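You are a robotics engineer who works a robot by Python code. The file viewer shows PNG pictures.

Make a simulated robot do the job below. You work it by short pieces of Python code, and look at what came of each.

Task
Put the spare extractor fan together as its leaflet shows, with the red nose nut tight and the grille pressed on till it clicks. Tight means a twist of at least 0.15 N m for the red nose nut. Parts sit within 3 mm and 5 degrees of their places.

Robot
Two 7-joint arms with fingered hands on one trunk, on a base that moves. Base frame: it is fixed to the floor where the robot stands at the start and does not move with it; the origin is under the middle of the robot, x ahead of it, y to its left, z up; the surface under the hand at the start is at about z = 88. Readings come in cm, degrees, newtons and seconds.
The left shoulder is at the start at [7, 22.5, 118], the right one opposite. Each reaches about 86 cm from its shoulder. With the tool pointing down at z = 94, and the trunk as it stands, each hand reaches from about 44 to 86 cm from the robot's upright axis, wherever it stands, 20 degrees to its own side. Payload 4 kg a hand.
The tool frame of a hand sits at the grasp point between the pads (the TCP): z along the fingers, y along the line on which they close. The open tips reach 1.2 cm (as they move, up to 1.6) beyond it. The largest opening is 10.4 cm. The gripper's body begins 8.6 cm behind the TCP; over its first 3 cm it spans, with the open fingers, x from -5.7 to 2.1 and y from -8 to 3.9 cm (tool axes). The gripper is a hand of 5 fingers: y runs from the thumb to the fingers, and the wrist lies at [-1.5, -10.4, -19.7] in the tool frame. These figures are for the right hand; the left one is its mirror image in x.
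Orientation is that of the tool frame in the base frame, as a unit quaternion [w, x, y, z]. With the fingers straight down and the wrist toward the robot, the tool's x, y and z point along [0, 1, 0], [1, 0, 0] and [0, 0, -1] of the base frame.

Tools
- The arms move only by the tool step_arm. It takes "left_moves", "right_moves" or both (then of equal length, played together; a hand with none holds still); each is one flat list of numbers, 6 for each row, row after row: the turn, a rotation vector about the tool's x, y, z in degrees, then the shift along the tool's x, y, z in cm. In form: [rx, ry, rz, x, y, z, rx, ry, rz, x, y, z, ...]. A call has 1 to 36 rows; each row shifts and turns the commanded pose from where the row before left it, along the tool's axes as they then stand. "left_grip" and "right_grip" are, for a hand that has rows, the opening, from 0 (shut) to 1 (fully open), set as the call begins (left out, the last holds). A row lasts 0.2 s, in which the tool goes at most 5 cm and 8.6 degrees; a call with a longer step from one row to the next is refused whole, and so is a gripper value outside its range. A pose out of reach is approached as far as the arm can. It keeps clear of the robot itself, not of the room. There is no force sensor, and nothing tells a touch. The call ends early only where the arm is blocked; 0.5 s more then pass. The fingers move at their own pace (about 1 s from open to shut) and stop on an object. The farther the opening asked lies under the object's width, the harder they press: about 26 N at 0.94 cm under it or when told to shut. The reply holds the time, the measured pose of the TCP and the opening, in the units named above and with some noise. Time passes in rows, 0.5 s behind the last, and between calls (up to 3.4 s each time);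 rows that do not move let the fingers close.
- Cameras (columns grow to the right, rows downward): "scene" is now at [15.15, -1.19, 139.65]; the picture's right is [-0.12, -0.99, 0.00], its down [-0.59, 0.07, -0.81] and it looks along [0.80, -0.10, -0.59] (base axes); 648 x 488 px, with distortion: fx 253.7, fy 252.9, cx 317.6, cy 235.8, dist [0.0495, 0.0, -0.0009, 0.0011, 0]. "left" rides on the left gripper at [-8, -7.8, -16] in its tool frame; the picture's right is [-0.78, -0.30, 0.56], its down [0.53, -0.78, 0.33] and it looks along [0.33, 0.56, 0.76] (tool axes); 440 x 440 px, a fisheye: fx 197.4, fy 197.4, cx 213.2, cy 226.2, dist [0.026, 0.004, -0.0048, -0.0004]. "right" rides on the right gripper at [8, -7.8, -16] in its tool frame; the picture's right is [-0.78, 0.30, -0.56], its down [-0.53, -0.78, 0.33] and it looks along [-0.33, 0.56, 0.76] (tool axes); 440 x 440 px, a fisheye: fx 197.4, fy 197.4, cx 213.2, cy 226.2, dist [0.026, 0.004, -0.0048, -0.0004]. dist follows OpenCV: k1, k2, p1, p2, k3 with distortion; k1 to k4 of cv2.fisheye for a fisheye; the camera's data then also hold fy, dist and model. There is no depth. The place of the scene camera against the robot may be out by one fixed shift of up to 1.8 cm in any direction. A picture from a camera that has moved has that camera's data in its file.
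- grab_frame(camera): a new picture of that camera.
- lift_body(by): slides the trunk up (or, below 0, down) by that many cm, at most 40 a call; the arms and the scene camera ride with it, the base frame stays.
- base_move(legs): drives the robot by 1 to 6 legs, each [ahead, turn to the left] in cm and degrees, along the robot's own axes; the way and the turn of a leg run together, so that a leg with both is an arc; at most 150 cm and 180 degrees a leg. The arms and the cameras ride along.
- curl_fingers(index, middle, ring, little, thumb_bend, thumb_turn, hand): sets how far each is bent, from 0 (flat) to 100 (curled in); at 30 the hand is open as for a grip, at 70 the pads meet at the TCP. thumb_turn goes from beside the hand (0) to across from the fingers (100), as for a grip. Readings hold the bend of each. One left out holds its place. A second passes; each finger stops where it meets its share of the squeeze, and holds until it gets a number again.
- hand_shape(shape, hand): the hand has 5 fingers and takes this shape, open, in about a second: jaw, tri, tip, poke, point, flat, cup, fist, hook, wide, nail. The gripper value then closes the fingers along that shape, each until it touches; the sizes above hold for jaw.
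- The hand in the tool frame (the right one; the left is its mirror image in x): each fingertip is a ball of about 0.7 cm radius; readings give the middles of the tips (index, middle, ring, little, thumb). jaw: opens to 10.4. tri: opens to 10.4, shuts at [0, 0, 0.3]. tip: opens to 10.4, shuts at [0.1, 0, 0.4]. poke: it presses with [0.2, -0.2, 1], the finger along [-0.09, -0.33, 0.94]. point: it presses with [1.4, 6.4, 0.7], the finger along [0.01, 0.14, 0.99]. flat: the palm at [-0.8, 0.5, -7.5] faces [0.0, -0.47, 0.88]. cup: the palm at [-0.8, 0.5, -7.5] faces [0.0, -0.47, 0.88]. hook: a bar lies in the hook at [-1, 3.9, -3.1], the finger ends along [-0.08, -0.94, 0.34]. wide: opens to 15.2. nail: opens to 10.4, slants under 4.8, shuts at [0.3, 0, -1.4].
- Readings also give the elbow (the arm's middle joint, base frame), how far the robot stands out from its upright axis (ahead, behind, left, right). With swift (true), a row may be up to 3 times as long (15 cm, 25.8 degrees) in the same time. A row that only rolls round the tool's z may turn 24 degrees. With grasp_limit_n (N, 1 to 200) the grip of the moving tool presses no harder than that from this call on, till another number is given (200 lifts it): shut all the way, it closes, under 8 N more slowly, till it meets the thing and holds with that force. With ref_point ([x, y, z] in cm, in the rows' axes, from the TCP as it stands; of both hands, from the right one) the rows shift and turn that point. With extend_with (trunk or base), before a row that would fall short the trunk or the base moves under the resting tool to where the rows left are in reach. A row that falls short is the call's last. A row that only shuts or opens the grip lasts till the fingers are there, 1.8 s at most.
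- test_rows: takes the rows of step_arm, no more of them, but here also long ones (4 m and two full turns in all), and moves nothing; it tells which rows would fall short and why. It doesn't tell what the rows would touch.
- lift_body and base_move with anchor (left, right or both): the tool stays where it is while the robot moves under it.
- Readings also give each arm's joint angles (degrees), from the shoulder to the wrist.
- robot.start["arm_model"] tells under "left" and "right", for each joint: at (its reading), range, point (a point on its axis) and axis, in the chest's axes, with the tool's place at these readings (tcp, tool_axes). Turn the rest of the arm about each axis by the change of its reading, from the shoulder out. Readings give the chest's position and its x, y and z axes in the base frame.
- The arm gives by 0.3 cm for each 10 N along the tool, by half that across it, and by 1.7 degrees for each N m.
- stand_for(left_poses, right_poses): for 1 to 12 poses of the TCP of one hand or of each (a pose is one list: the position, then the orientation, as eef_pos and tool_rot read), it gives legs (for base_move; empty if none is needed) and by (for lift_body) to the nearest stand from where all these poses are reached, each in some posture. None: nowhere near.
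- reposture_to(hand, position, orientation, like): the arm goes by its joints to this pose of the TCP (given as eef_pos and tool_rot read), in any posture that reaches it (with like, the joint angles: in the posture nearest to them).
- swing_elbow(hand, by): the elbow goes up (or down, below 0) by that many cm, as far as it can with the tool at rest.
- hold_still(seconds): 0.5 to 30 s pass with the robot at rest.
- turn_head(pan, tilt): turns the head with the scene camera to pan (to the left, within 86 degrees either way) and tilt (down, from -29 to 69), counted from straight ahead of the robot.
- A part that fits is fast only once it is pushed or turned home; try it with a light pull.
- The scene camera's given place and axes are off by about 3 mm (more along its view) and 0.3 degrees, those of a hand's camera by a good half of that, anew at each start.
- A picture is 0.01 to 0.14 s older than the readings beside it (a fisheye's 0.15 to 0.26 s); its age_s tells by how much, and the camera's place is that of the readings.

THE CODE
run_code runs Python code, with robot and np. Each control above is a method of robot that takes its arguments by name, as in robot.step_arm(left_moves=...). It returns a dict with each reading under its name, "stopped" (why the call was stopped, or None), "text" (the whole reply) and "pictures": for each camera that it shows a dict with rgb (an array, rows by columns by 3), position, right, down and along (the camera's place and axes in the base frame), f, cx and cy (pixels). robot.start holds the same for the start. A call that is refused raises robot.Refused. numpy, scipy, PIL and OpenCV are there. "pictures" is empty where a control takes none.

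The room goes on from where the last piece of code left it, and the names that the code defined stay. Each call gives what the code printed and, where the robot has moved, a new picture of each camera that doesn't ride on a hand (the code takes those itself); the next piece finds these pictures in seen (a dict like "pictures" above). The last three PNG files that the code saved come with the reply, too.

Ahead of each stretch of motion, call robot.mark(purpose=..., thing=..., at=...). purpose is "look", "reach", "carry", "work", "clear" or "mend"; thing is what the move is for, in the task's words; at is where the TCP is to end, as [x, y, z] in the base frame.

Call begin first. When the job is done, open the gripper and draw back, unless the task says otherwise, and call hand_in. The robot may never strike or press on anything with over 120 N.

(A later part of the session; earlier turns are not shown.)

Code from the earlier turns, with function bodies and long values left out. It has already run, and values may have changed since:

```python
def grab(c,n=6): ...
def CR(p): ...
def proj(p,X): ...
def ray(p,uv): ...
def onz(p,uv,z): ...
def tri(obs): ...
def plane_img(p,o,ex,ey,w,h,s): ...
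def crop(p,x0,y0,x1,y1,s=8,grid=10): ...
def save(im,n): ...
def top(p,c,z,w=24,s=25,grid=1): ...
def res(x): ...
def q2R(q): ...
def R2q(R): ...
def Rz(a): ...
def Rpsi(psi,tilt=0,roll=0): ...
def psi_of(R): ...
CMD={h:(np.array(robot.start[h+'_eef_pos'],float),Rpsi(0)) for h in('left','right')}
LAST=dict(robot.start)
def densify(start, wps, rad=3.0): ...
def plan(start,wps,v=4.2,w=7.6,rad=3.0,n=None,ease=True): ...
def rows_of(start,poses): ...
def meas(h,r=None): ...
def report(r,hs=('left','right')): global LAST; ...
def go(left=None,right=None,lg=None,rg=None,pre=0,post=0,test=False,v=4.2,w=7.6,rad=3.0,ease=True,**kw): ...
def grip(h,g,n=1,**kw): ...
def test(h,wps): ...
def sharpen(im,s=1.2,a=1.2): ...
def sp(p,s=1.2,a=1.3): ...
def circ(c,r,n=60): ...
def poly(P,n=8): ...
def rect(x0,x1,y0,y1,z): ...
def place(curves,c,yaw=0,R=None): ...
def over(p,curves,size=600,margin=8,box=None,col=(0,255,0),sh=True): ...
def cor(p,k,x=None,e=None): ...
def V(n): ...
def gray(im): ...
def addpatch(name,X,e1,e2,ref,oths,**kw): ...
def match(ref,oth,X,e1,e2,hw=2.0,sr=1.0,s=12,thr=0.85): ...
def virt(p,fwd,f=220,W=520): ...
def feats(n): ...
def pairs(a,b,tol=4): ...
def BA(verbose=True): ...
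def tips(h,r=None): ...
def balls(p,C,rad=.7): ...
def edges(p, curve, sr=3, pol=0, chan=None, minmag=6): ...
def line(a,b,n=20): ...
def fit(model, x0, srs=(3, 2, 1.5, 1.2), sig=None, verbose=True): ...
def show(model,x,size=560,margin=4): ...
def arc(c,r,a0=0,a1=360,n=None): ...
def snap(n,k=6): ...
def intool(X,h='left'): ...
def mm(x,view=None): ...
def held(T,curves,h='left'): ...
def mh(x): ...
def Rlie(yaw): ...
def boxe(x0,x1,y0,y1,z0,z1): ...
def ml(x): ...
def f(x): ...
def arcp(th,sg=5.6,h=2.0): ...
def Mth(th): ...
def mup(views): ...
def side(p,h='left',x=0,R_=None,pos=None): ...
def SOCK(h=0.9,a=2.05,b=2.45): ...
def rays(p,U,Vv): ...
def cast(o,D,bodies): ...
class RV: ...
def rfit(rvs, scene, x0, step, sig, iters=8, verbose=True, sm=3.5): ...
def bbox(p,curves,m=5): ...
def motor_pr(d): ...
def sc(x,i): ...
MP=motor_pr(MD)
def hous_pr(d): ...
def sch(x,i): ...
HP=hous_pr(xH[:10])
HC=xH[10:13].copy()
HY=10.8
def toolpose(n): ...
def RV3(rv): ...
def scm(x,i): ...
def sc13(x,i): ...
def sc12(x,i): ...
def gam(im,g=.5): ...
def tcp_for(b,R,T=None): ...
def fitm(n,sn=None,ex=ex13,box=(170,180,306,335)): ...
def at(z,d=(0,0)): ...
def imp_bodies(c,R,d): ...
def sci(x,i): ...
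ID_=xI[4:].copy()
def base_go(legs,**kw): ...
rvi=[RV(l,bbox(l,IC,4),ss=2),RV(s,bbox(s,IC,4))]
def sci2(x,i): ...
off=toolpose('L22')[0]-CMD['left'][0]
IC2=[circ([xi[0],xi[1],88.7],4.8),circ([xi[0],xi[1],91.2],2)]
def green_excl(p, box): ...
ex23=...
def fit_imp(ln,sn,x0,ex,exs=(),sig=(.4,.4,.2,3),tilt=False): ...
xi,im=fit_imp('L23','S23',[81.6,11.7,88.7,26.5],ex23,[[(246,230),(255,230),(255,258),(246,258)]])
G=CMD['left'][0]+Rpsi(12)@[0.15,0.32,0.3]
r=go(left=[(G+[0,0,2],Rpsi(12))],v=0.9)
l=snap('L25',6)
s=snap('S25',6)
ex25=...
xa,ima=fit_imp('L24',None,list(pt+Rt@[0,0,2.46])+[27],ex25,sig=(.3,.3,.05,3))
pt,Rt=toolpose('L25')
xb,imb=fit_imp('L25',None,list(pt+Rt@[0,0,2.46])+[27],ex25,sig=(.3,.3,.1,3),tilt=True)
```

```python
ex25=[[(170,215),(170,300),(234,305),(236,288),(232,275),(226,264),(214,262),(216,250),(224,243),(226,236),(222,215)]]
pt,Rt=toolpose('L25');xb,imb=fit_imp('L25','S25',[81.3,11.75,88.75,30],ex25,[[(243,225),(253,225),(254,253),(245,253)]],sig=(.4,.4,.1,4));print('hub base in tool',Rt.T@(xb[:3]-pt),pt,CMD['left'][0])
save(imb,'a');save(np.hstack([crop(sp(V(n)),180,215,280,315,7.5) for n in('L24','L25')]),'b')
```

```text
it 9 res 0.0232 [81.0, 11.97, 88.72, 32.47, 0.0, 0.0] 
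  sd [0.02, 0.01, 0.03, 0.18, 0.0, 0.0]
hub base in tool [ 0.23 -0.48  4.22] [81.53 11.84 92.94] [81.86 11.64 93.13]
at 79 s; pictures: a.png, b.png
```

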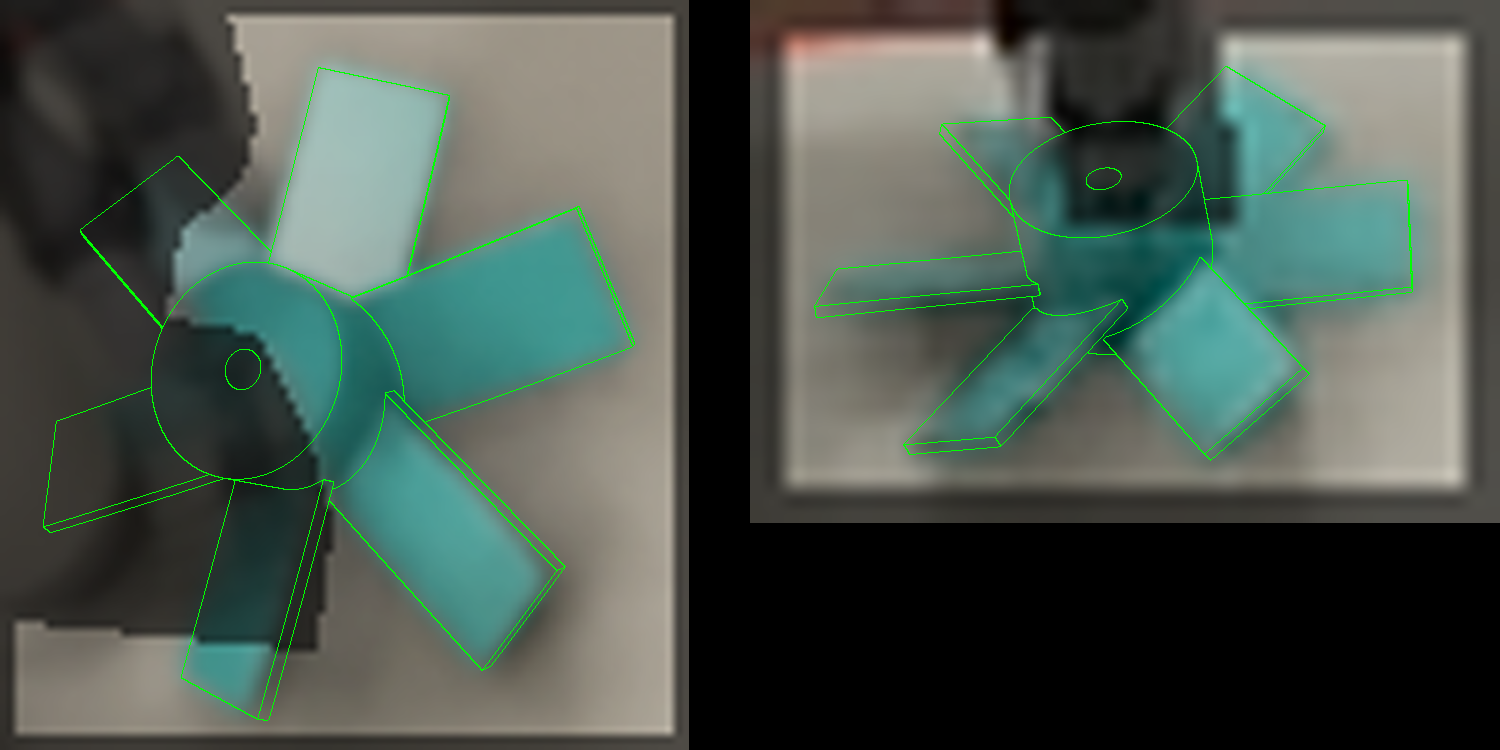

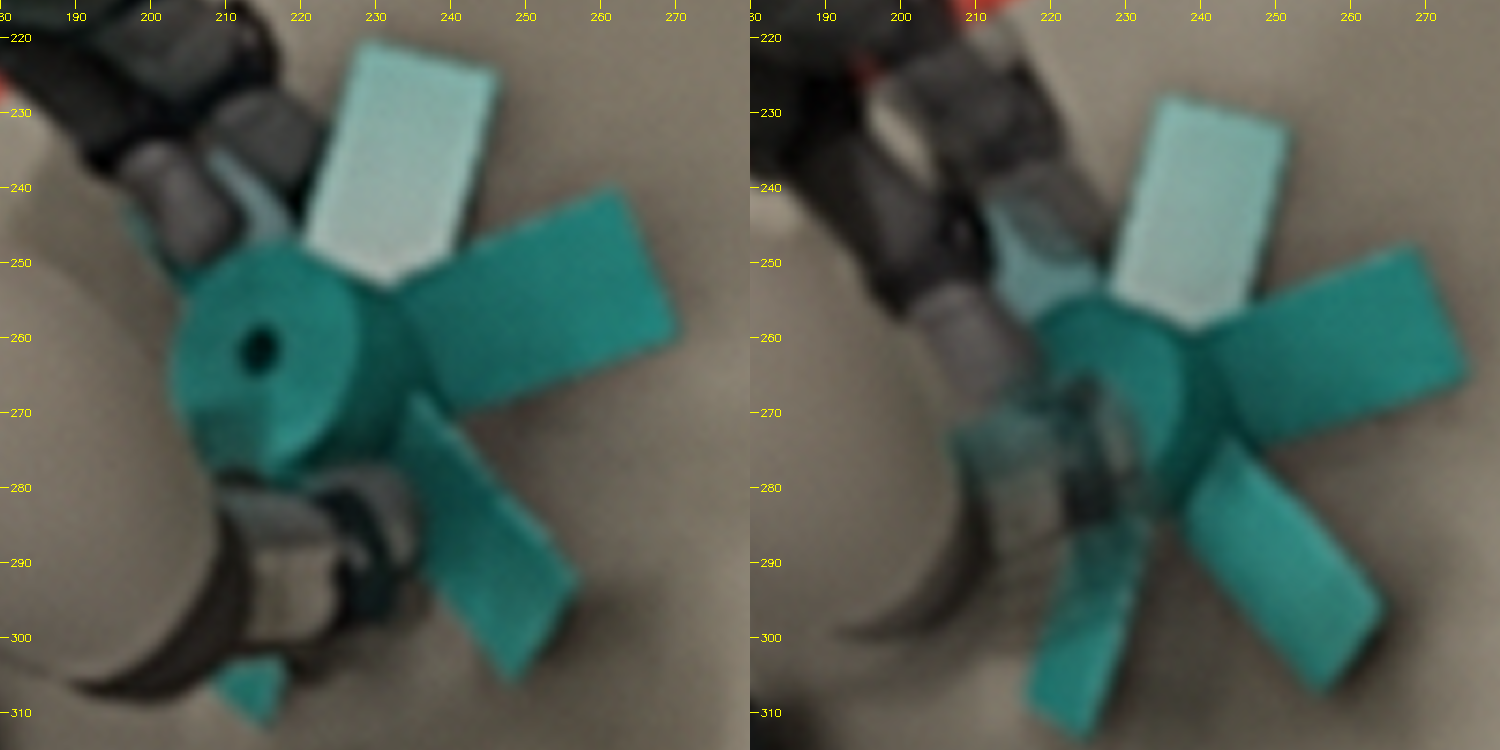

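```python
G=CMD['left'][0]+Rt@[0.2,-0.48,0];G[2]=91.45;Rg=Rpsi(18)
robot.mark(purpose='mend',thing='impeller',at=G.round(1).tolist())
r=go(left=[(G+[0,0,1.4],Rg),(G,Rg)],lg=0.4,pre=2,v=0.7,w=4,rad=0.3);print(r['left_fingertips'])
r=grip('left',0,n=3,grasp_limit_n=7.5);print(r['left_fingertips'])
l=snap('L26',4);pt,Rt=toolpose('L26')
ex26=[[(170,215),(170,300),(236,305),(236,285),(230,274),(214,276),(204,266),(197,259),(200,250),(209,246),(222,243),(226,236),(222,215)]]
xa,ima=fit_imp('L26',None,list(pt+Rt@[0,0,2.8])+[32.5],ex26,sig=(.3,.3,.1,3),tilt=True);print(Rt.T@(xa[:3]-pt))
save(np.hstack([ima,crop(sp(l),180,215,280,315,7.5)[:750]]),'a')
```

```text
t 81.3 stopped None base [6.18, -0.25, -0.1] chest [5.88, 0.08, 117.86]
left [80.91 11.72 91.46] psi 17.6 err [-0.44 -0.02  0.01] rot err [-0.09  0.07 -0.43] open 4.05 bend [54.0, 54.0, 95.0, 96.0, 55.0, 100.0] 
   q [67.8, 7.8, -51.9, 52.1, 22.5, -76.9, 51.0] elbow [43.82, 25.3, 106.84]
[[-0.85, 2.8, 0.38], [0.89, 2.77, 0.38], [2.43, -0.69, -5.54], [3.52, -0.75, -6.18], [-0.1, -2.96, 0.32]]
t 82.8 stopped None base [6.18, -0.25, -0.1] chest [5.88, 0.08, 117.85]
left [80.87 11.72 91.59] psi 17.6 err [-0.48 -0.02  0.14] rot err [ 0.    0.   -0.43] open 2.36 bend [59.0, 66.0, 95.0, 96.0, 57.0, 100.0] 
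   q [67.8, 7.8, -51.9, 52.1, 22.4, -76.9, 50.9] elbow [43.82, 25.3, 106.84]
[[-0.8, 2.13, 0.48], [0.75, 1.24, 0.35], [2.43, -0.69, -5.54], [3.52, -0.75, -6.18], [0.0, -2.72, 0.4]]
it 9 res 0.0159 [80.34, 11.9, 88.61, 32.55, -0.63, 0.41] 
  sd [0.02, 0.02, 0.03, 0.27, 0.56, 0.45]
[ 0.34 -0.59  2.86]
at 83 s; pictures: scene, a.png
```

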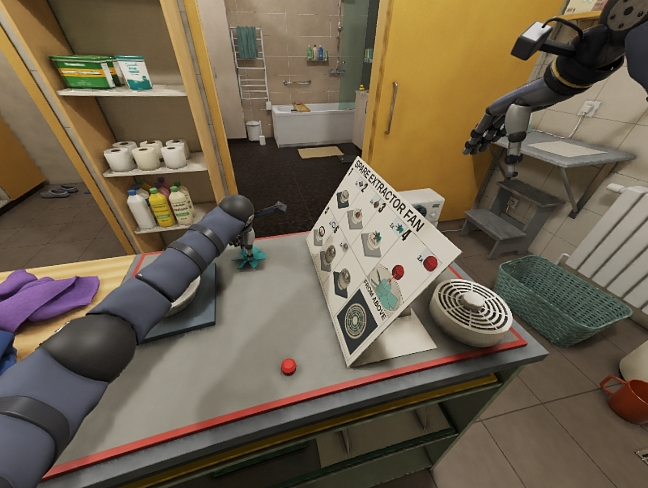

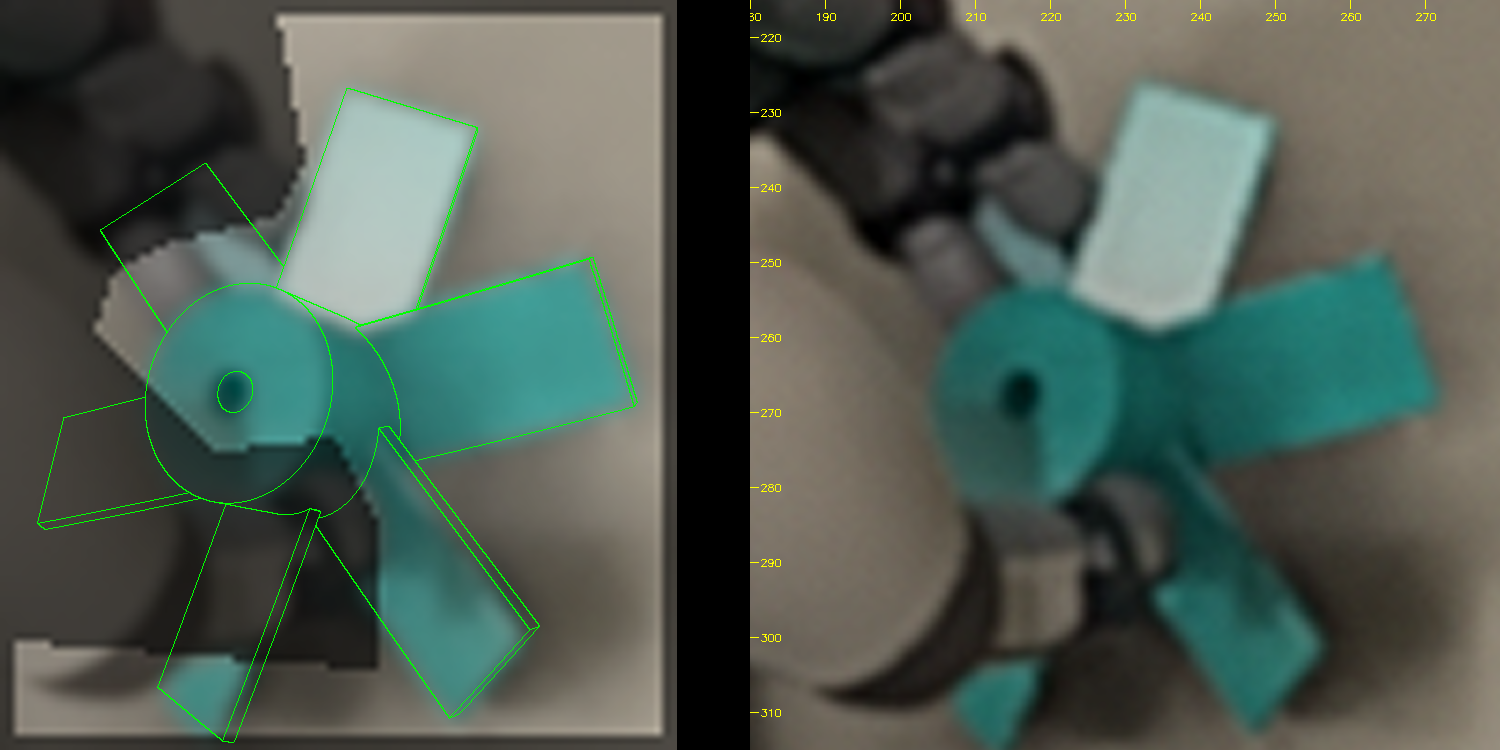

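```python
robot.mark(purpose='carry',thing='impeller',at=(G+[0,0,2]).round(1).tolist())
r=go(left=[(G+[0,0,2],Rg)],v=0.8,post=2);print(r['left_fingertips'])
l=snap('L27',4);s=snap('S27',4);pt,Rt=toolpose('L27')
ex27=[[(170,215),(170,300),(236,305),(238,285),(232,276),(214,281),(204,268),(203,259),(211,254),(218,248),(226,247),(228,236),(222,215)]]
xa,ima=fit_imp('L27',None,list(pt+Rt@[0.3,-.55,2.86])+[32.5],ex27,sig=(.3,.3,.2,3),tilt=True);print(Rt.T@(xa[:3]-pt))
save(np.hstack([ima,crop(sp(l),180,215,280,315,7.5)[:750]]),'a');save(crop(s,225,220,280,275,12),'b')
```

```text
t 84.0 stopped None base [6.18, -0.25, -0.1] chest [5.93, 0.09, 117.85]
left [81.01 11.81 93.42] psi 17.6 err [-0.34  0.07 -0.03] rot err [-0.21  0.29 -0.43] open 2.41 bend [60.0, 65.0, 100.0, 100.0, 57.0, 100.0] 
   q [69.2, 7.9, -51.1, 52.8, 23.1, -79.0, 50.2] elbow [44.09, 25.36, 107.21]
[[-0.92, 1.91, 0.39], [0.86, 1.24, 0.33], [2.54, -0.65, -6.29], [3.57, -0.74, -6.93], [-0.1, -2.51, 0.36]]
it 9 res 0.0126 [80.34, 11.79, 90.51, 31.73, -5.55, 2.71] 
  sd [0.02, 0.03, 0.04, 0.31, 0.63, 0.5]
[ 0.2  -0.63  2.83]
at 84 s; pictures: scene, a.png, b.png
```

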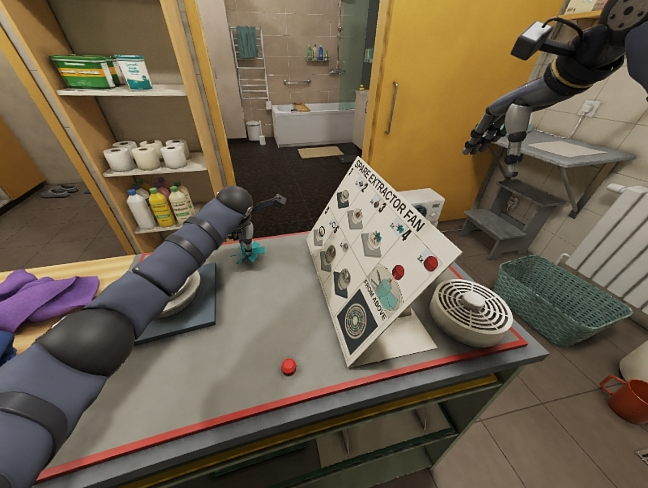

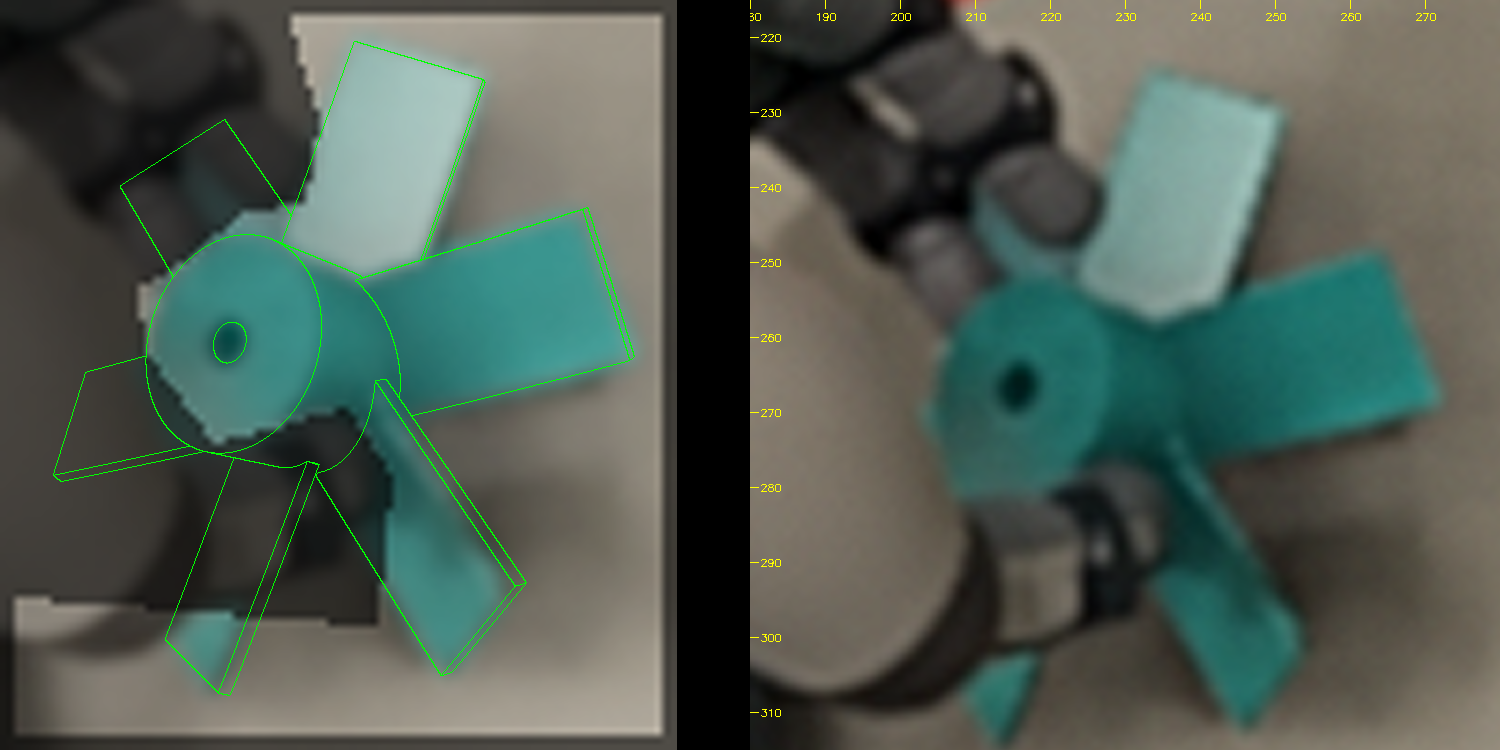

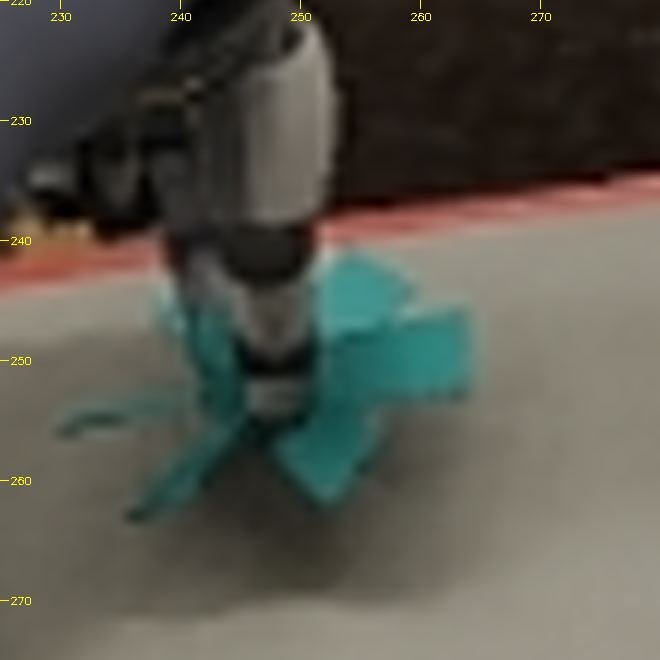

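```python
Ri=RV3([xa[4],xa[5],0])@Rz(xa[3]);IT=(Rt.T@(xa[:3]-pt),Rt.T@Ri)
Rd=Rz(HY)@IT[1].T;print(psi_of(Rd),Rd[:,2])
tg=HC+[0.4,0,7+2.0]-Rd@IT[0];print(tg)
robot.mark(purpose='carry',thing='impeller',at=tg.round(1).tolist())
r=go(left=[((79,14.5,102.8),Rg),(tg,Rd)],v=2.4,w=4,rad=4);print(r['left_fingertips'])
l=snap('L28',8);s=snap('S28',8);pt,Rt=toolpose('L28');print(pt)
def seated(): return [(HC,Rz(HY-90),MP),(HC,Rz(HY),HP)]
B=imp_bodies(pt+Rt@IT[0],Rt@IT[1],ID_)+seated()
save(np.hstack([RV(l,(175,195,320,340),ss=2).pic(B,800),RV(s,(115,235,215,330)).pic(B,800)]),'a')
ex21=[[(165,200),(216,200),(220,228),(230,238),(231,248),(224,252),(216,254),(203,250),(198,252),(205,262),(210,273),(218,270),(230,268),(235,278),(230,290),(222,300),(205,316),(165,316)]]
for n in('L18','L20','L21'):
    rv=[RV(V(n),(175,190,310,335),ex21,ss=2)]
    def f(x,i): return [(HC+[x[0],x[1],0]+x[3:6],Rz(HY-90+x[2]),MP),(HC+x[3:6],Rz(HY),HP)]
    x=rfit(rv,f,np.zeros(6),[.04,.04,1,.05,.05,.05],[.1,.1,2,.3,.3,.2],iters=10)
save(rv[0].pic(f(x,0),900),'b')
```

```text
-3.564763106782914 [ 0.07  0.07 -0.99]
[ 67.31  28.01 102.28]
t 87.1 stopped None base [6.18, -0.25, -0.1] chest [5.92, 0.1, 117.82]
left [ 66.94  28.03 102.39] psi -3.7 err [-0.37  0.02  0.11] rot err [ 0.    0.28 -0.15] open 2.2 bend [64.0, 65.0, 100.0, 100.0, 58.0, 100.0] 
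   q [57.7, 46.8, -38.6, 103.3, 45.7, -87.7, 30.2] elbow [33.69, 45.52, 106.72]
[[-0.88, 1.53, 0.38], [0.87, 1.4, 0.44], [2.51, -0.47, -6.4], [3.66, -0.6, -6.93], [0.04, -2.42, 0.3]]
[ 66.85  27.97 102.24]
it 4 res 0.0136 [0.02, -0.06, 0.35, -0.09, 0.07, -0.01] 
  sd [0.01, 0.01, 0.5, 0.0, 0.0, 0.01]
it 5 res 0.0126 [0.01, -0.07, 0.26, -0.07, 0.0, 0.11] 
  sd [0.01, 0.01, 0.42, 0.0, 0.0, 0.01]
it 7 res 0.0133 [0.02, -0.09, 1.46, -0.04, -0.02, 0.12] 
  sd [0.01, 0.01, 0.4, 0.0, 0.0, 0.01]
at 87 s; pictures: scene, a.png, b.png
```

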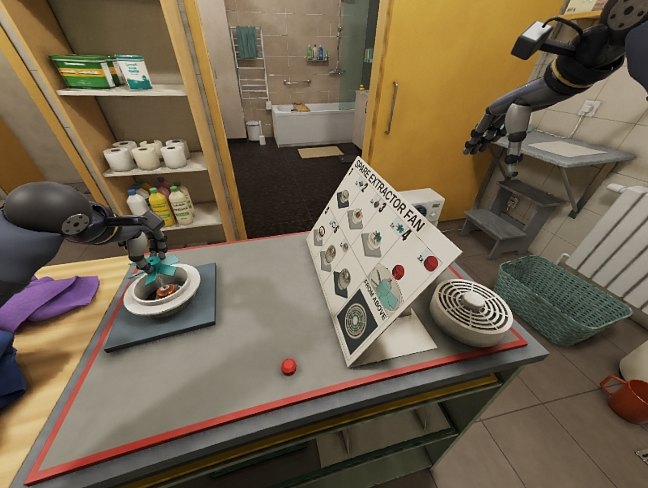

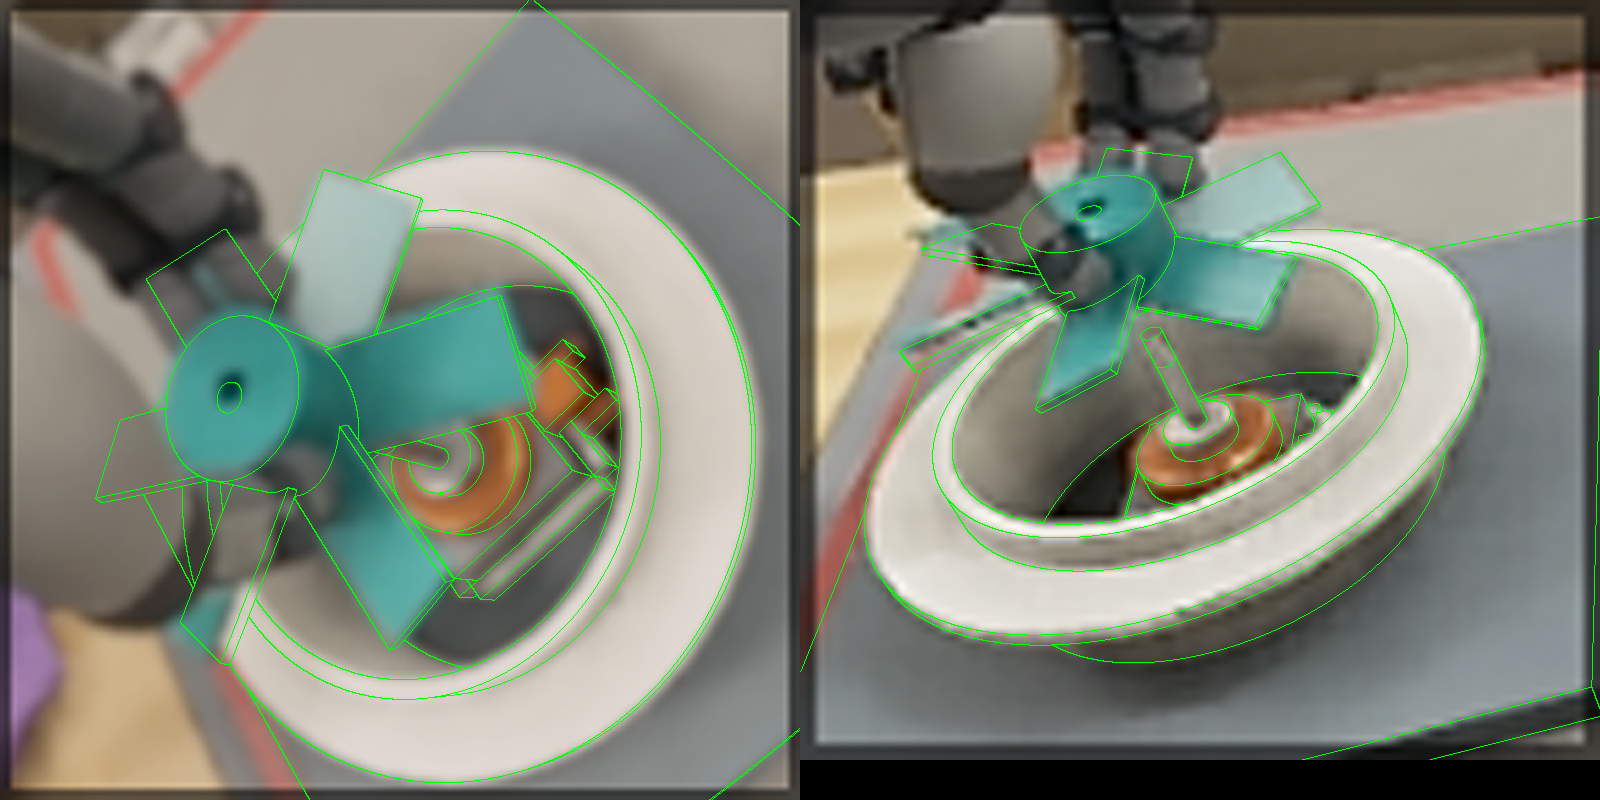

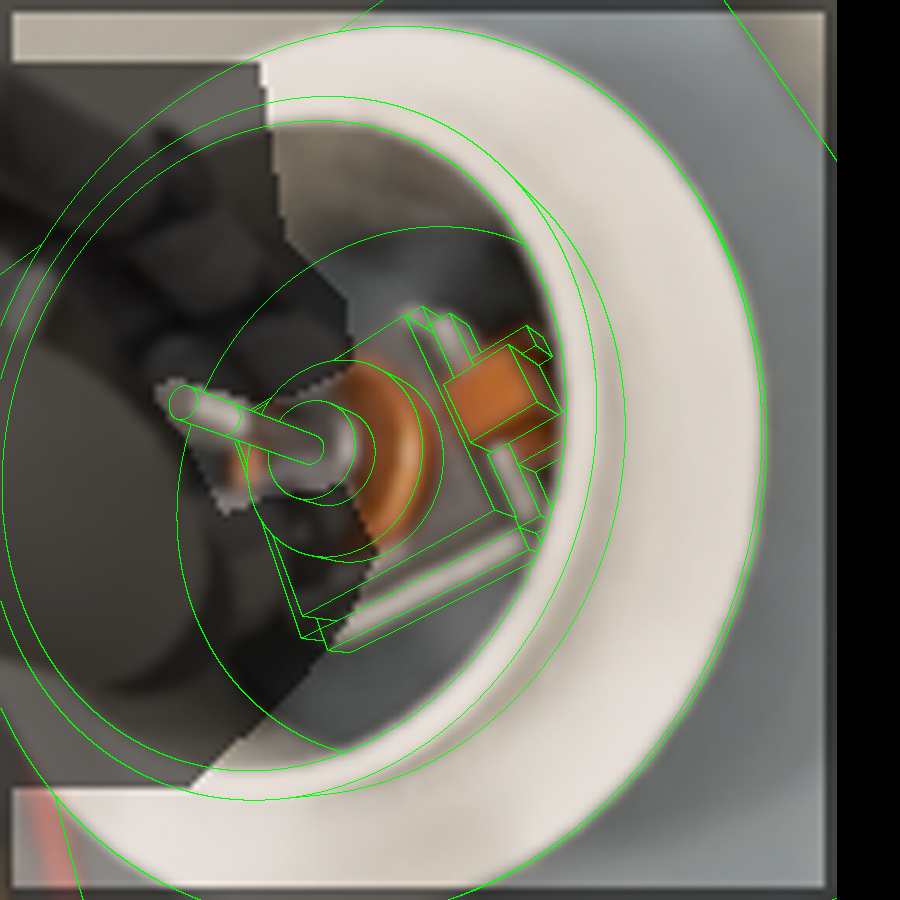

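```python
MO=np.array([0.02,-0.07,0])
exL28=[[(170,190),(205,200),(222,228),(228,243),(228,252),(218,250),(208,256),(203,266),(208,279),(218,283),(226,276),(235,282),(236,290),(226,298),(214,307),(200,312),(170,312)]]
exS28=[[(115,230),(170,230),(168,256),(158,257),(150,255),(146,262),(151,268),(149,275),(141,272),(135,263),(126,262),(115,250)]]
def joint_imp(ln,sn,p0,exL,exS,boxL=(178,205,322,342),boxS=(118,245,205,322),mo=False):
    rv=[RV(V(ln),boxL,exL,ss=2),RV(V(sn),boxS,exS)]
    def f(x,i):
        o=HC+(x[6:9] if i==0 else x[9:12]);R=RV3([x[3],x[4],0])@Rz(HY+x[5])
        return imp_bodies(o+x[:3]+[0,0,1.2]-R@[0,0,1.2],R,ID_)+[(o+MO+[x[12],x[13],0],Rz(HY-90+.5),MP),(o,Rz(HY),HP)]
    x=rfit(rv,f,list(p0)+[0]*11,[.04]*3+[.8]*3+[.04]*6+[.04 if mo else 0]*2,[.4,.4,.3,4,4,4]+[.3]*6+[.05,.05],iters=12)
    R=RV3([x[3],x[4],0]);print('hole bottom - shaft tip',x[:3]+[0,0,1.2]-R@[0,0,1.2]-MO-[x[12],x[13],7])
    return x,np.hstack([v.pic(f(x,i),800) for i,v in enumerate(rv)])
x28,im=joint_imp('L28','S28',pt+Rt@IT[0]-HC,exL28,exS28,mo=True);save(im,'a')
```

```text
it 11 res 0.0287 [0.08, 0.04, 9.01, 3.76, 1.68, 1.85, -0.07, -0.12, 0.01, 0.08, 0.04, -0.12, -0.04, 0.02] 
  sd [0.01, 0.01, 0.02, 0.34, 0.3, 0.22, 0.0, 0.0, 0.01, 0.01, 0.01, 0.01, 0.01, 0.01]
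hole bottom - shaft tip [0.06 0.17 2.01]
at 87 s; pictures: a.png
```

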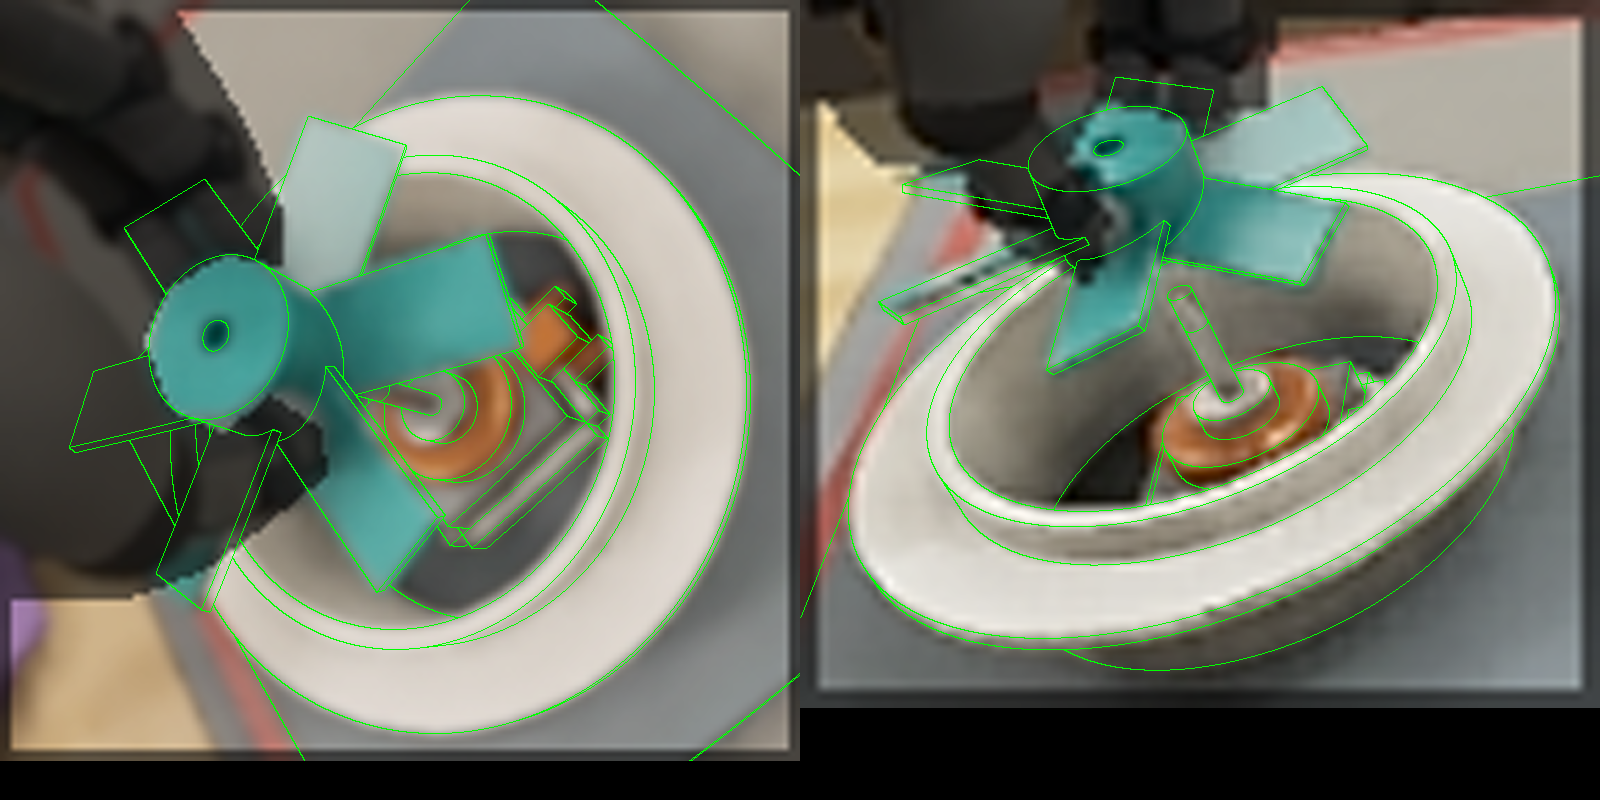

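```python
MO=np.array([0.0,-0.06,0])
def imp_state(x):
    R=RV3([x[3],x[4],0])@Rz(HY+x[5]);return HC+x[6:9]+x[:3]+[0,0,1.2]-R@[0,0,1.2],R
pi_,Ri=imp_state(x28);IT=(Rt.T@(pi_-pt),Rt.T@Ri);print(IT[0])
def shift_obj(h,T,d,dR):
    # move the commanded pose so that the held point T shifts by d and turns by dR
    p,R=CMD[h];o=p+R@T;R2=dR@R;return (o+np.array(d)-R2@T,R2)
w=shift_obj('left',IT[0],[-.05,-.17,-1.7],Rz(HY)@Ri.T)
robot.mark(purpose='carry',thing='impeller',at=w[0].round(1).tolist())
r=go(left=[w],v=0.6,w=1.5);print(r['left_fingertips'])
l=snap('L29',8);s=snap('S29',8);pt,Rt=toolpose('L29');print(pt)
exS29=[[(115,230),(172,230),(170,261),(160,262),(153,260),(149,267),(154,273),(152,280),(144,277),(137,268),(127,267),(115,256)]]
x29,im=joint_imp('L29','S29',[0,-.06,7.3],exL28,exS29,boxL=(178,198,322,342));save(im,'a')
```

```text
[ 0.25 -0.59  2.78]
t 88.4 stopped None base [6.18, -0.25, -0.1] chest [5.93, 0.12, 117.82]
left [ 66.91  28.06 100.62] psi -5.3 err [-0.26  0.04  0.  ] rot err [-0.07  0.3  -0.23] open 2.12 bend [64.0, 65.0, 100.0, 100.0, 58.0, 100.0] 
   q [52.7, 49.0, -36.1, 104.3, 47.7, -81.0, 29.6] elbow [31.9, 46.63, 105.77]
[[-0.88, 1.53, 0.38], [0.87, 1.4, 0.44], [2.51, -0.47, -6.4], [3.68, -0.62, -7.0], [0.11, -2.39, 0.29]]
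[ 66.83  28.08 100.71]
it 9 res 0.0286 [0.0, 0.03, 7.34, 0.57, -0.16, -0.95, 0.0, -0.01, 0.11, 0.06, 0.02, -0.11, 0.0, 0.0] 
  sd [0.02, 0.01, 0.02, 0.3, 0.3, 0.2, 0.0, 0.0, 0.01, 0.01, 0.01, 0.02, 0.0, 0.0]
hole bottom - shaft tip [0.01 0.1  0.34]
at 88 s; pictures: scene, a.png
```

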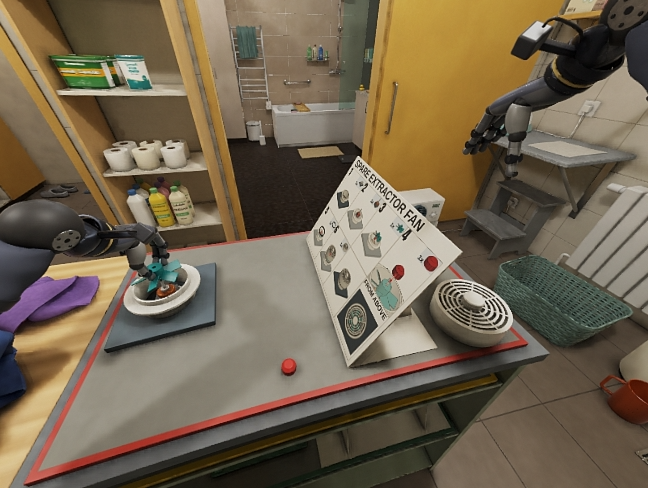

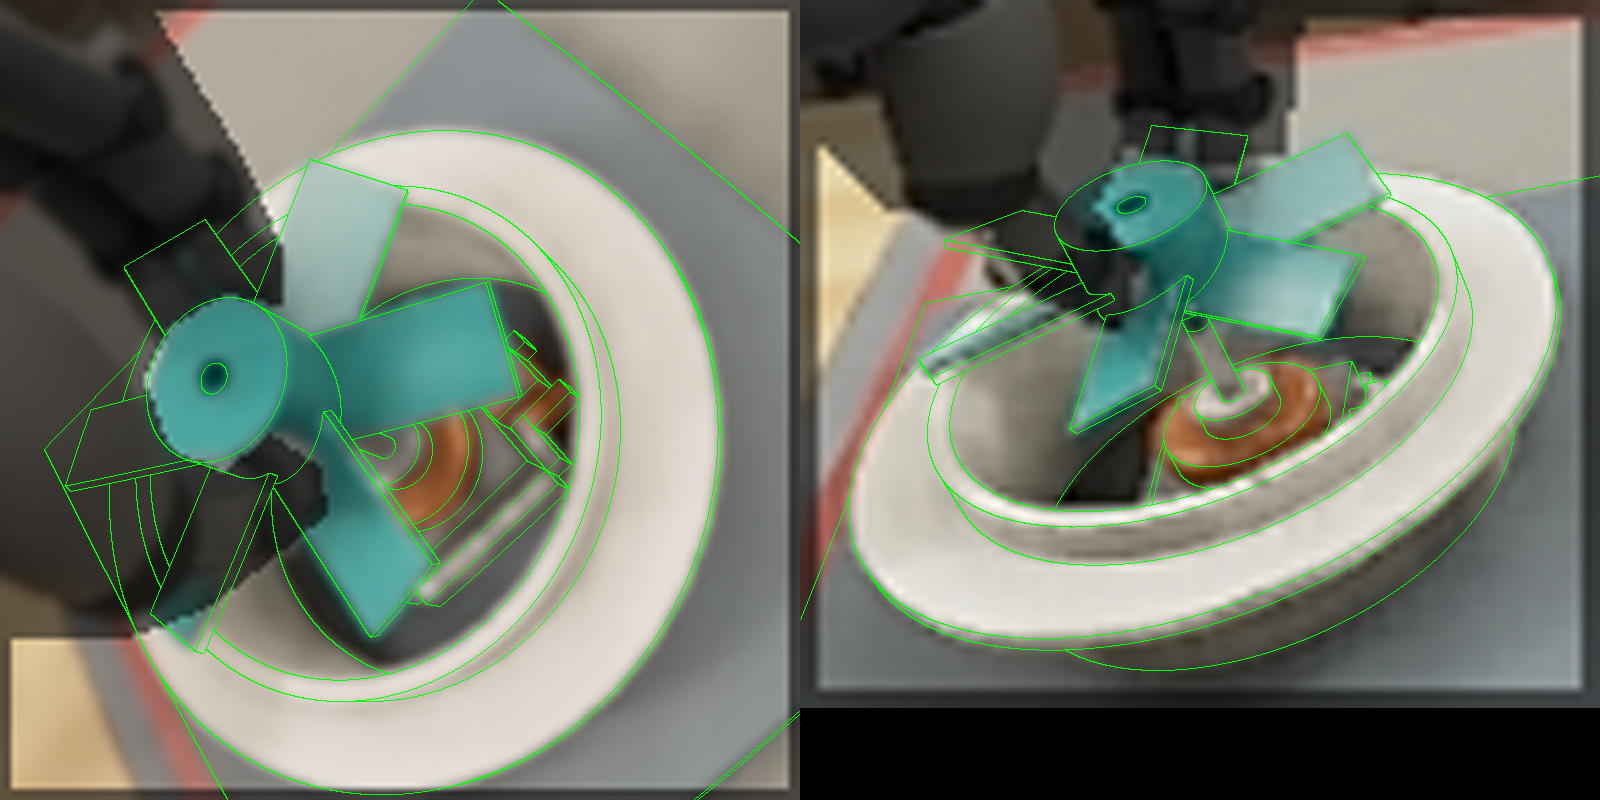

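```python
p,R=CMD['left']
robot.mark(purpose='carry',thing='impeller',at=(p+[0,-.1,-.85]).round(1).tolist())
r=go(left=[(p+[-.01,-.11,-.1],R),(p+[-.01,-.11,-.85],R)],v=0.2,rad=0);print(r['left_fingertips'])
l=snap('L30',8);s=snap('S30',8);pt,Rt=toolpose('L30');print(pt)
exS30=[[(115,230),(172,230),(171,263),(161,264),(154,262),(150,269),(155,275),(153,282),(145,279),(138,270),(128,269),(115,258)]]
x30,im=joint_imp('L30','S30',[0,-.06,6.55],exL28,exS30,boxL=(178,195,322,342));save(im,'a')
pi_,Ri=imp_state(x30);print('in hand',Rt.T@(pi_-pt))
```

```text
t 89.9 stopped None base [6.18, -0.25, -0.1] chest [5.93, 0.11, 117.82]
left [66.86 28.08 99.67] psi -5.3 err [-0.3   0.17 -0.1 ] rot err [ 0.09  0.29 -0.22] open 2.22 bend [63.0, 64.0, 100.0, 100.0, 58.0, 100.0] 
   q [51.6, 49.1, -36.3, 104.4, 47.0, -80.0, 29.9] elbow [31.67, 46.66, 104.94]
[[-0.91, 1.62, 0.34], [0.81, 1.36, 0.48], [2.5, -0.61, -6.27], [3.69, -0.58, -6.76], [0.1, -2.49, 0.34]]
[66.76 28.08 99.62]
it 11 res 0.0290 [-0.2, -0.1, 6.55, 1.06, -0.81, -1.33, 0.02, 0.0, 0.01, 0.11, 0.05, -0.15, 0.0, 0.0] 
  sd [0.01, 0.01, 0.02, 0.28, 0.28, 0.19, 0.0, 0.0, 0.01, 0.01, 0.01, 0.02, 0.0, 0.0]
hole bottom - shaft tip [-0.18 -0.02 -0.45]
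in hand [ 0.22 -0.7   2.56]
at 90 s; pictures: scene, a.png
```

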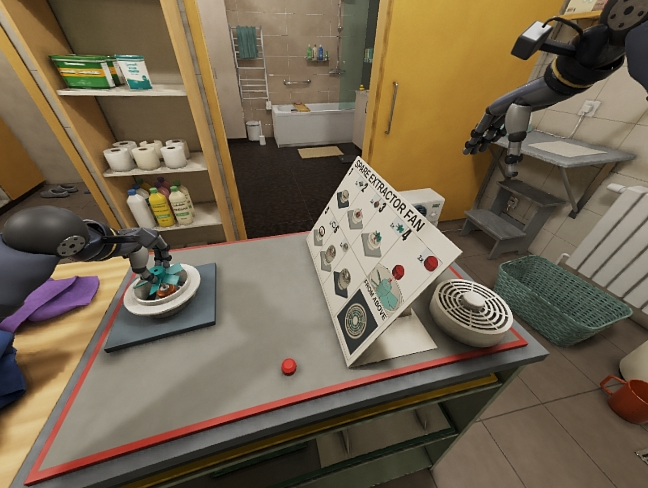

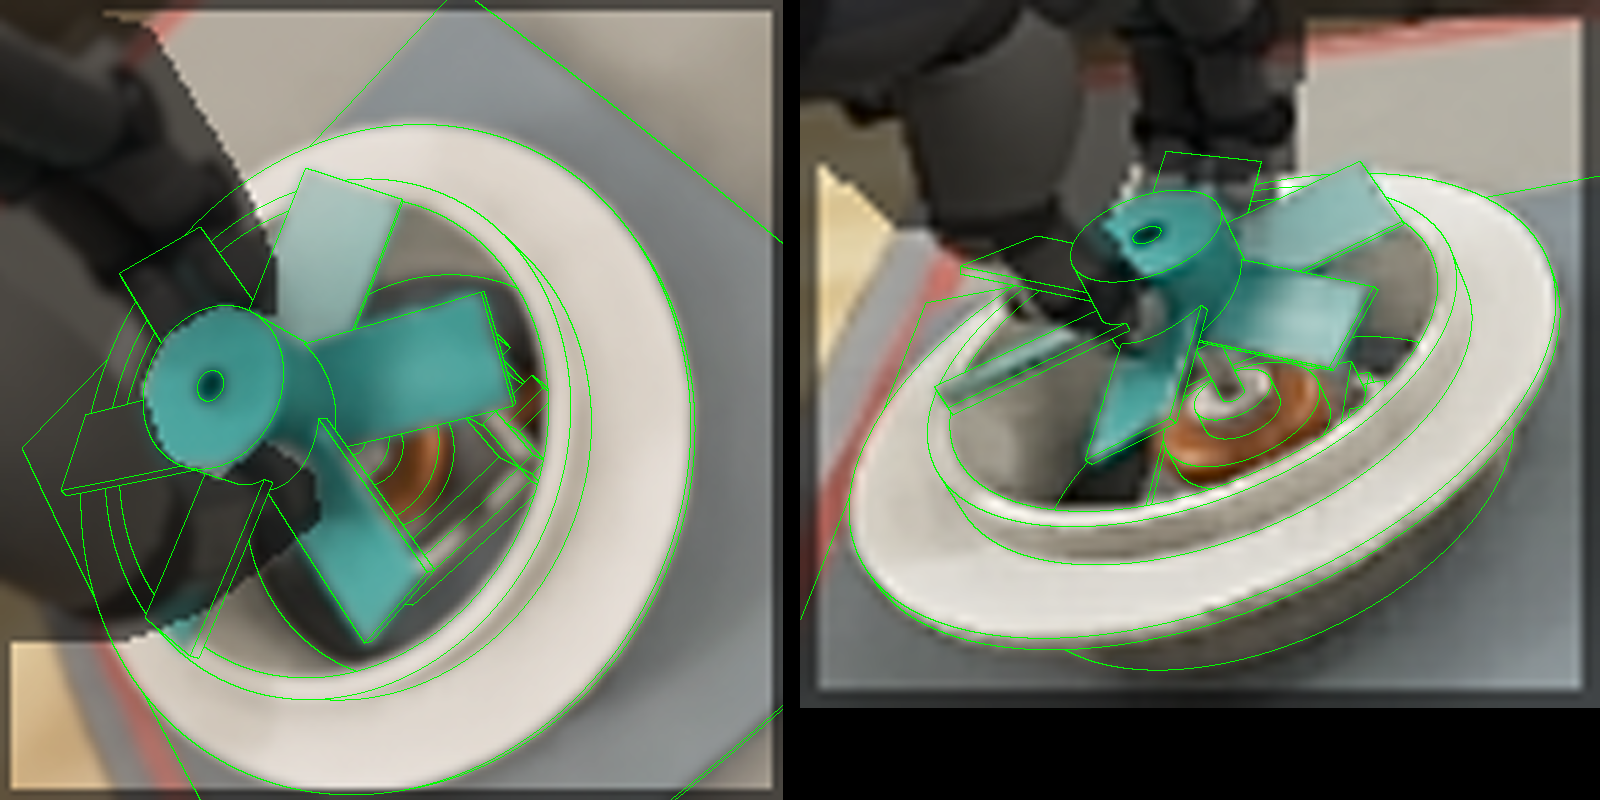

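```python
p,R=CMD['left']
robot.mark(purpose='carry',thing='impeller',at=(p+[0,0,-1.7]).round(1).tolist())
r=go(left=[(p+[0,0,-1.7],Rz(1)@R)],v=0.4,rad=0);print(r['left_fingertips'])
l=snap('L31',8);s=snap('S31',8);pt,Rt=toolpose('L31');print(pt)
exS31=[[(115,230),(172,230),(174,268),(164,269),(157,267),(153,274),(158,280),(156,287),(148,284),(141,275),(131,274),(115,263)]]
x31,im=joint_imp('L31','S31',[-.1,-.06,4.85],exL28,exS31,boxL=(178,188,322,342));save(im,'a')
pi_,Ri=imp_state(x31);print('in hand',Rt.T@(pi_-pt))
```

```text
t 91.3 stopped None base [6.18, -0.25, -0.1] chest [6.09, -0.05, 118.07]
left [66.81 28.06 98.07] psi -4.4 err [-0.35  0.15  0.  ] rot err [-0.12  0.29 -0.33] open 2.32 bend [63.0, 65.0, 100.0, 100.0, 58.0, 100.0] 
   q [50.1, 49.5, -37.7, 104.6, 45.3, -77.9, 31.8] elbow [31.1, 46.73, 104.86]
[[-0.94, 1.67, 0.26], [0.82, 1.24, 0.38], [2.43, -0.57, -6.24], [3.69, -0.58, -6.76], [0.1, -2.49, 0.34]]
[66.71 28.   98.06]
it 11 res 0.0273 [-0.18, -0.12, 4.94, 1.37, -0.11, 0.46, -0.08, -0.03, -0.01, 0.08, 0.02, -0.13, 0.0, 0.0] 
  sd [0.01, 0.01, 0.02, 0.27, 0.22, 0.16, 0.0, 0.0, 0.01, 0.01, 0.01, 0.02, 0.0, 0.0]
hole bottom - shaft tip [-0.17 -0.03 -2.06]
in hand [ 0.26 -0.75  2.63]
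at 91 s; pictures: scene, a.png
```

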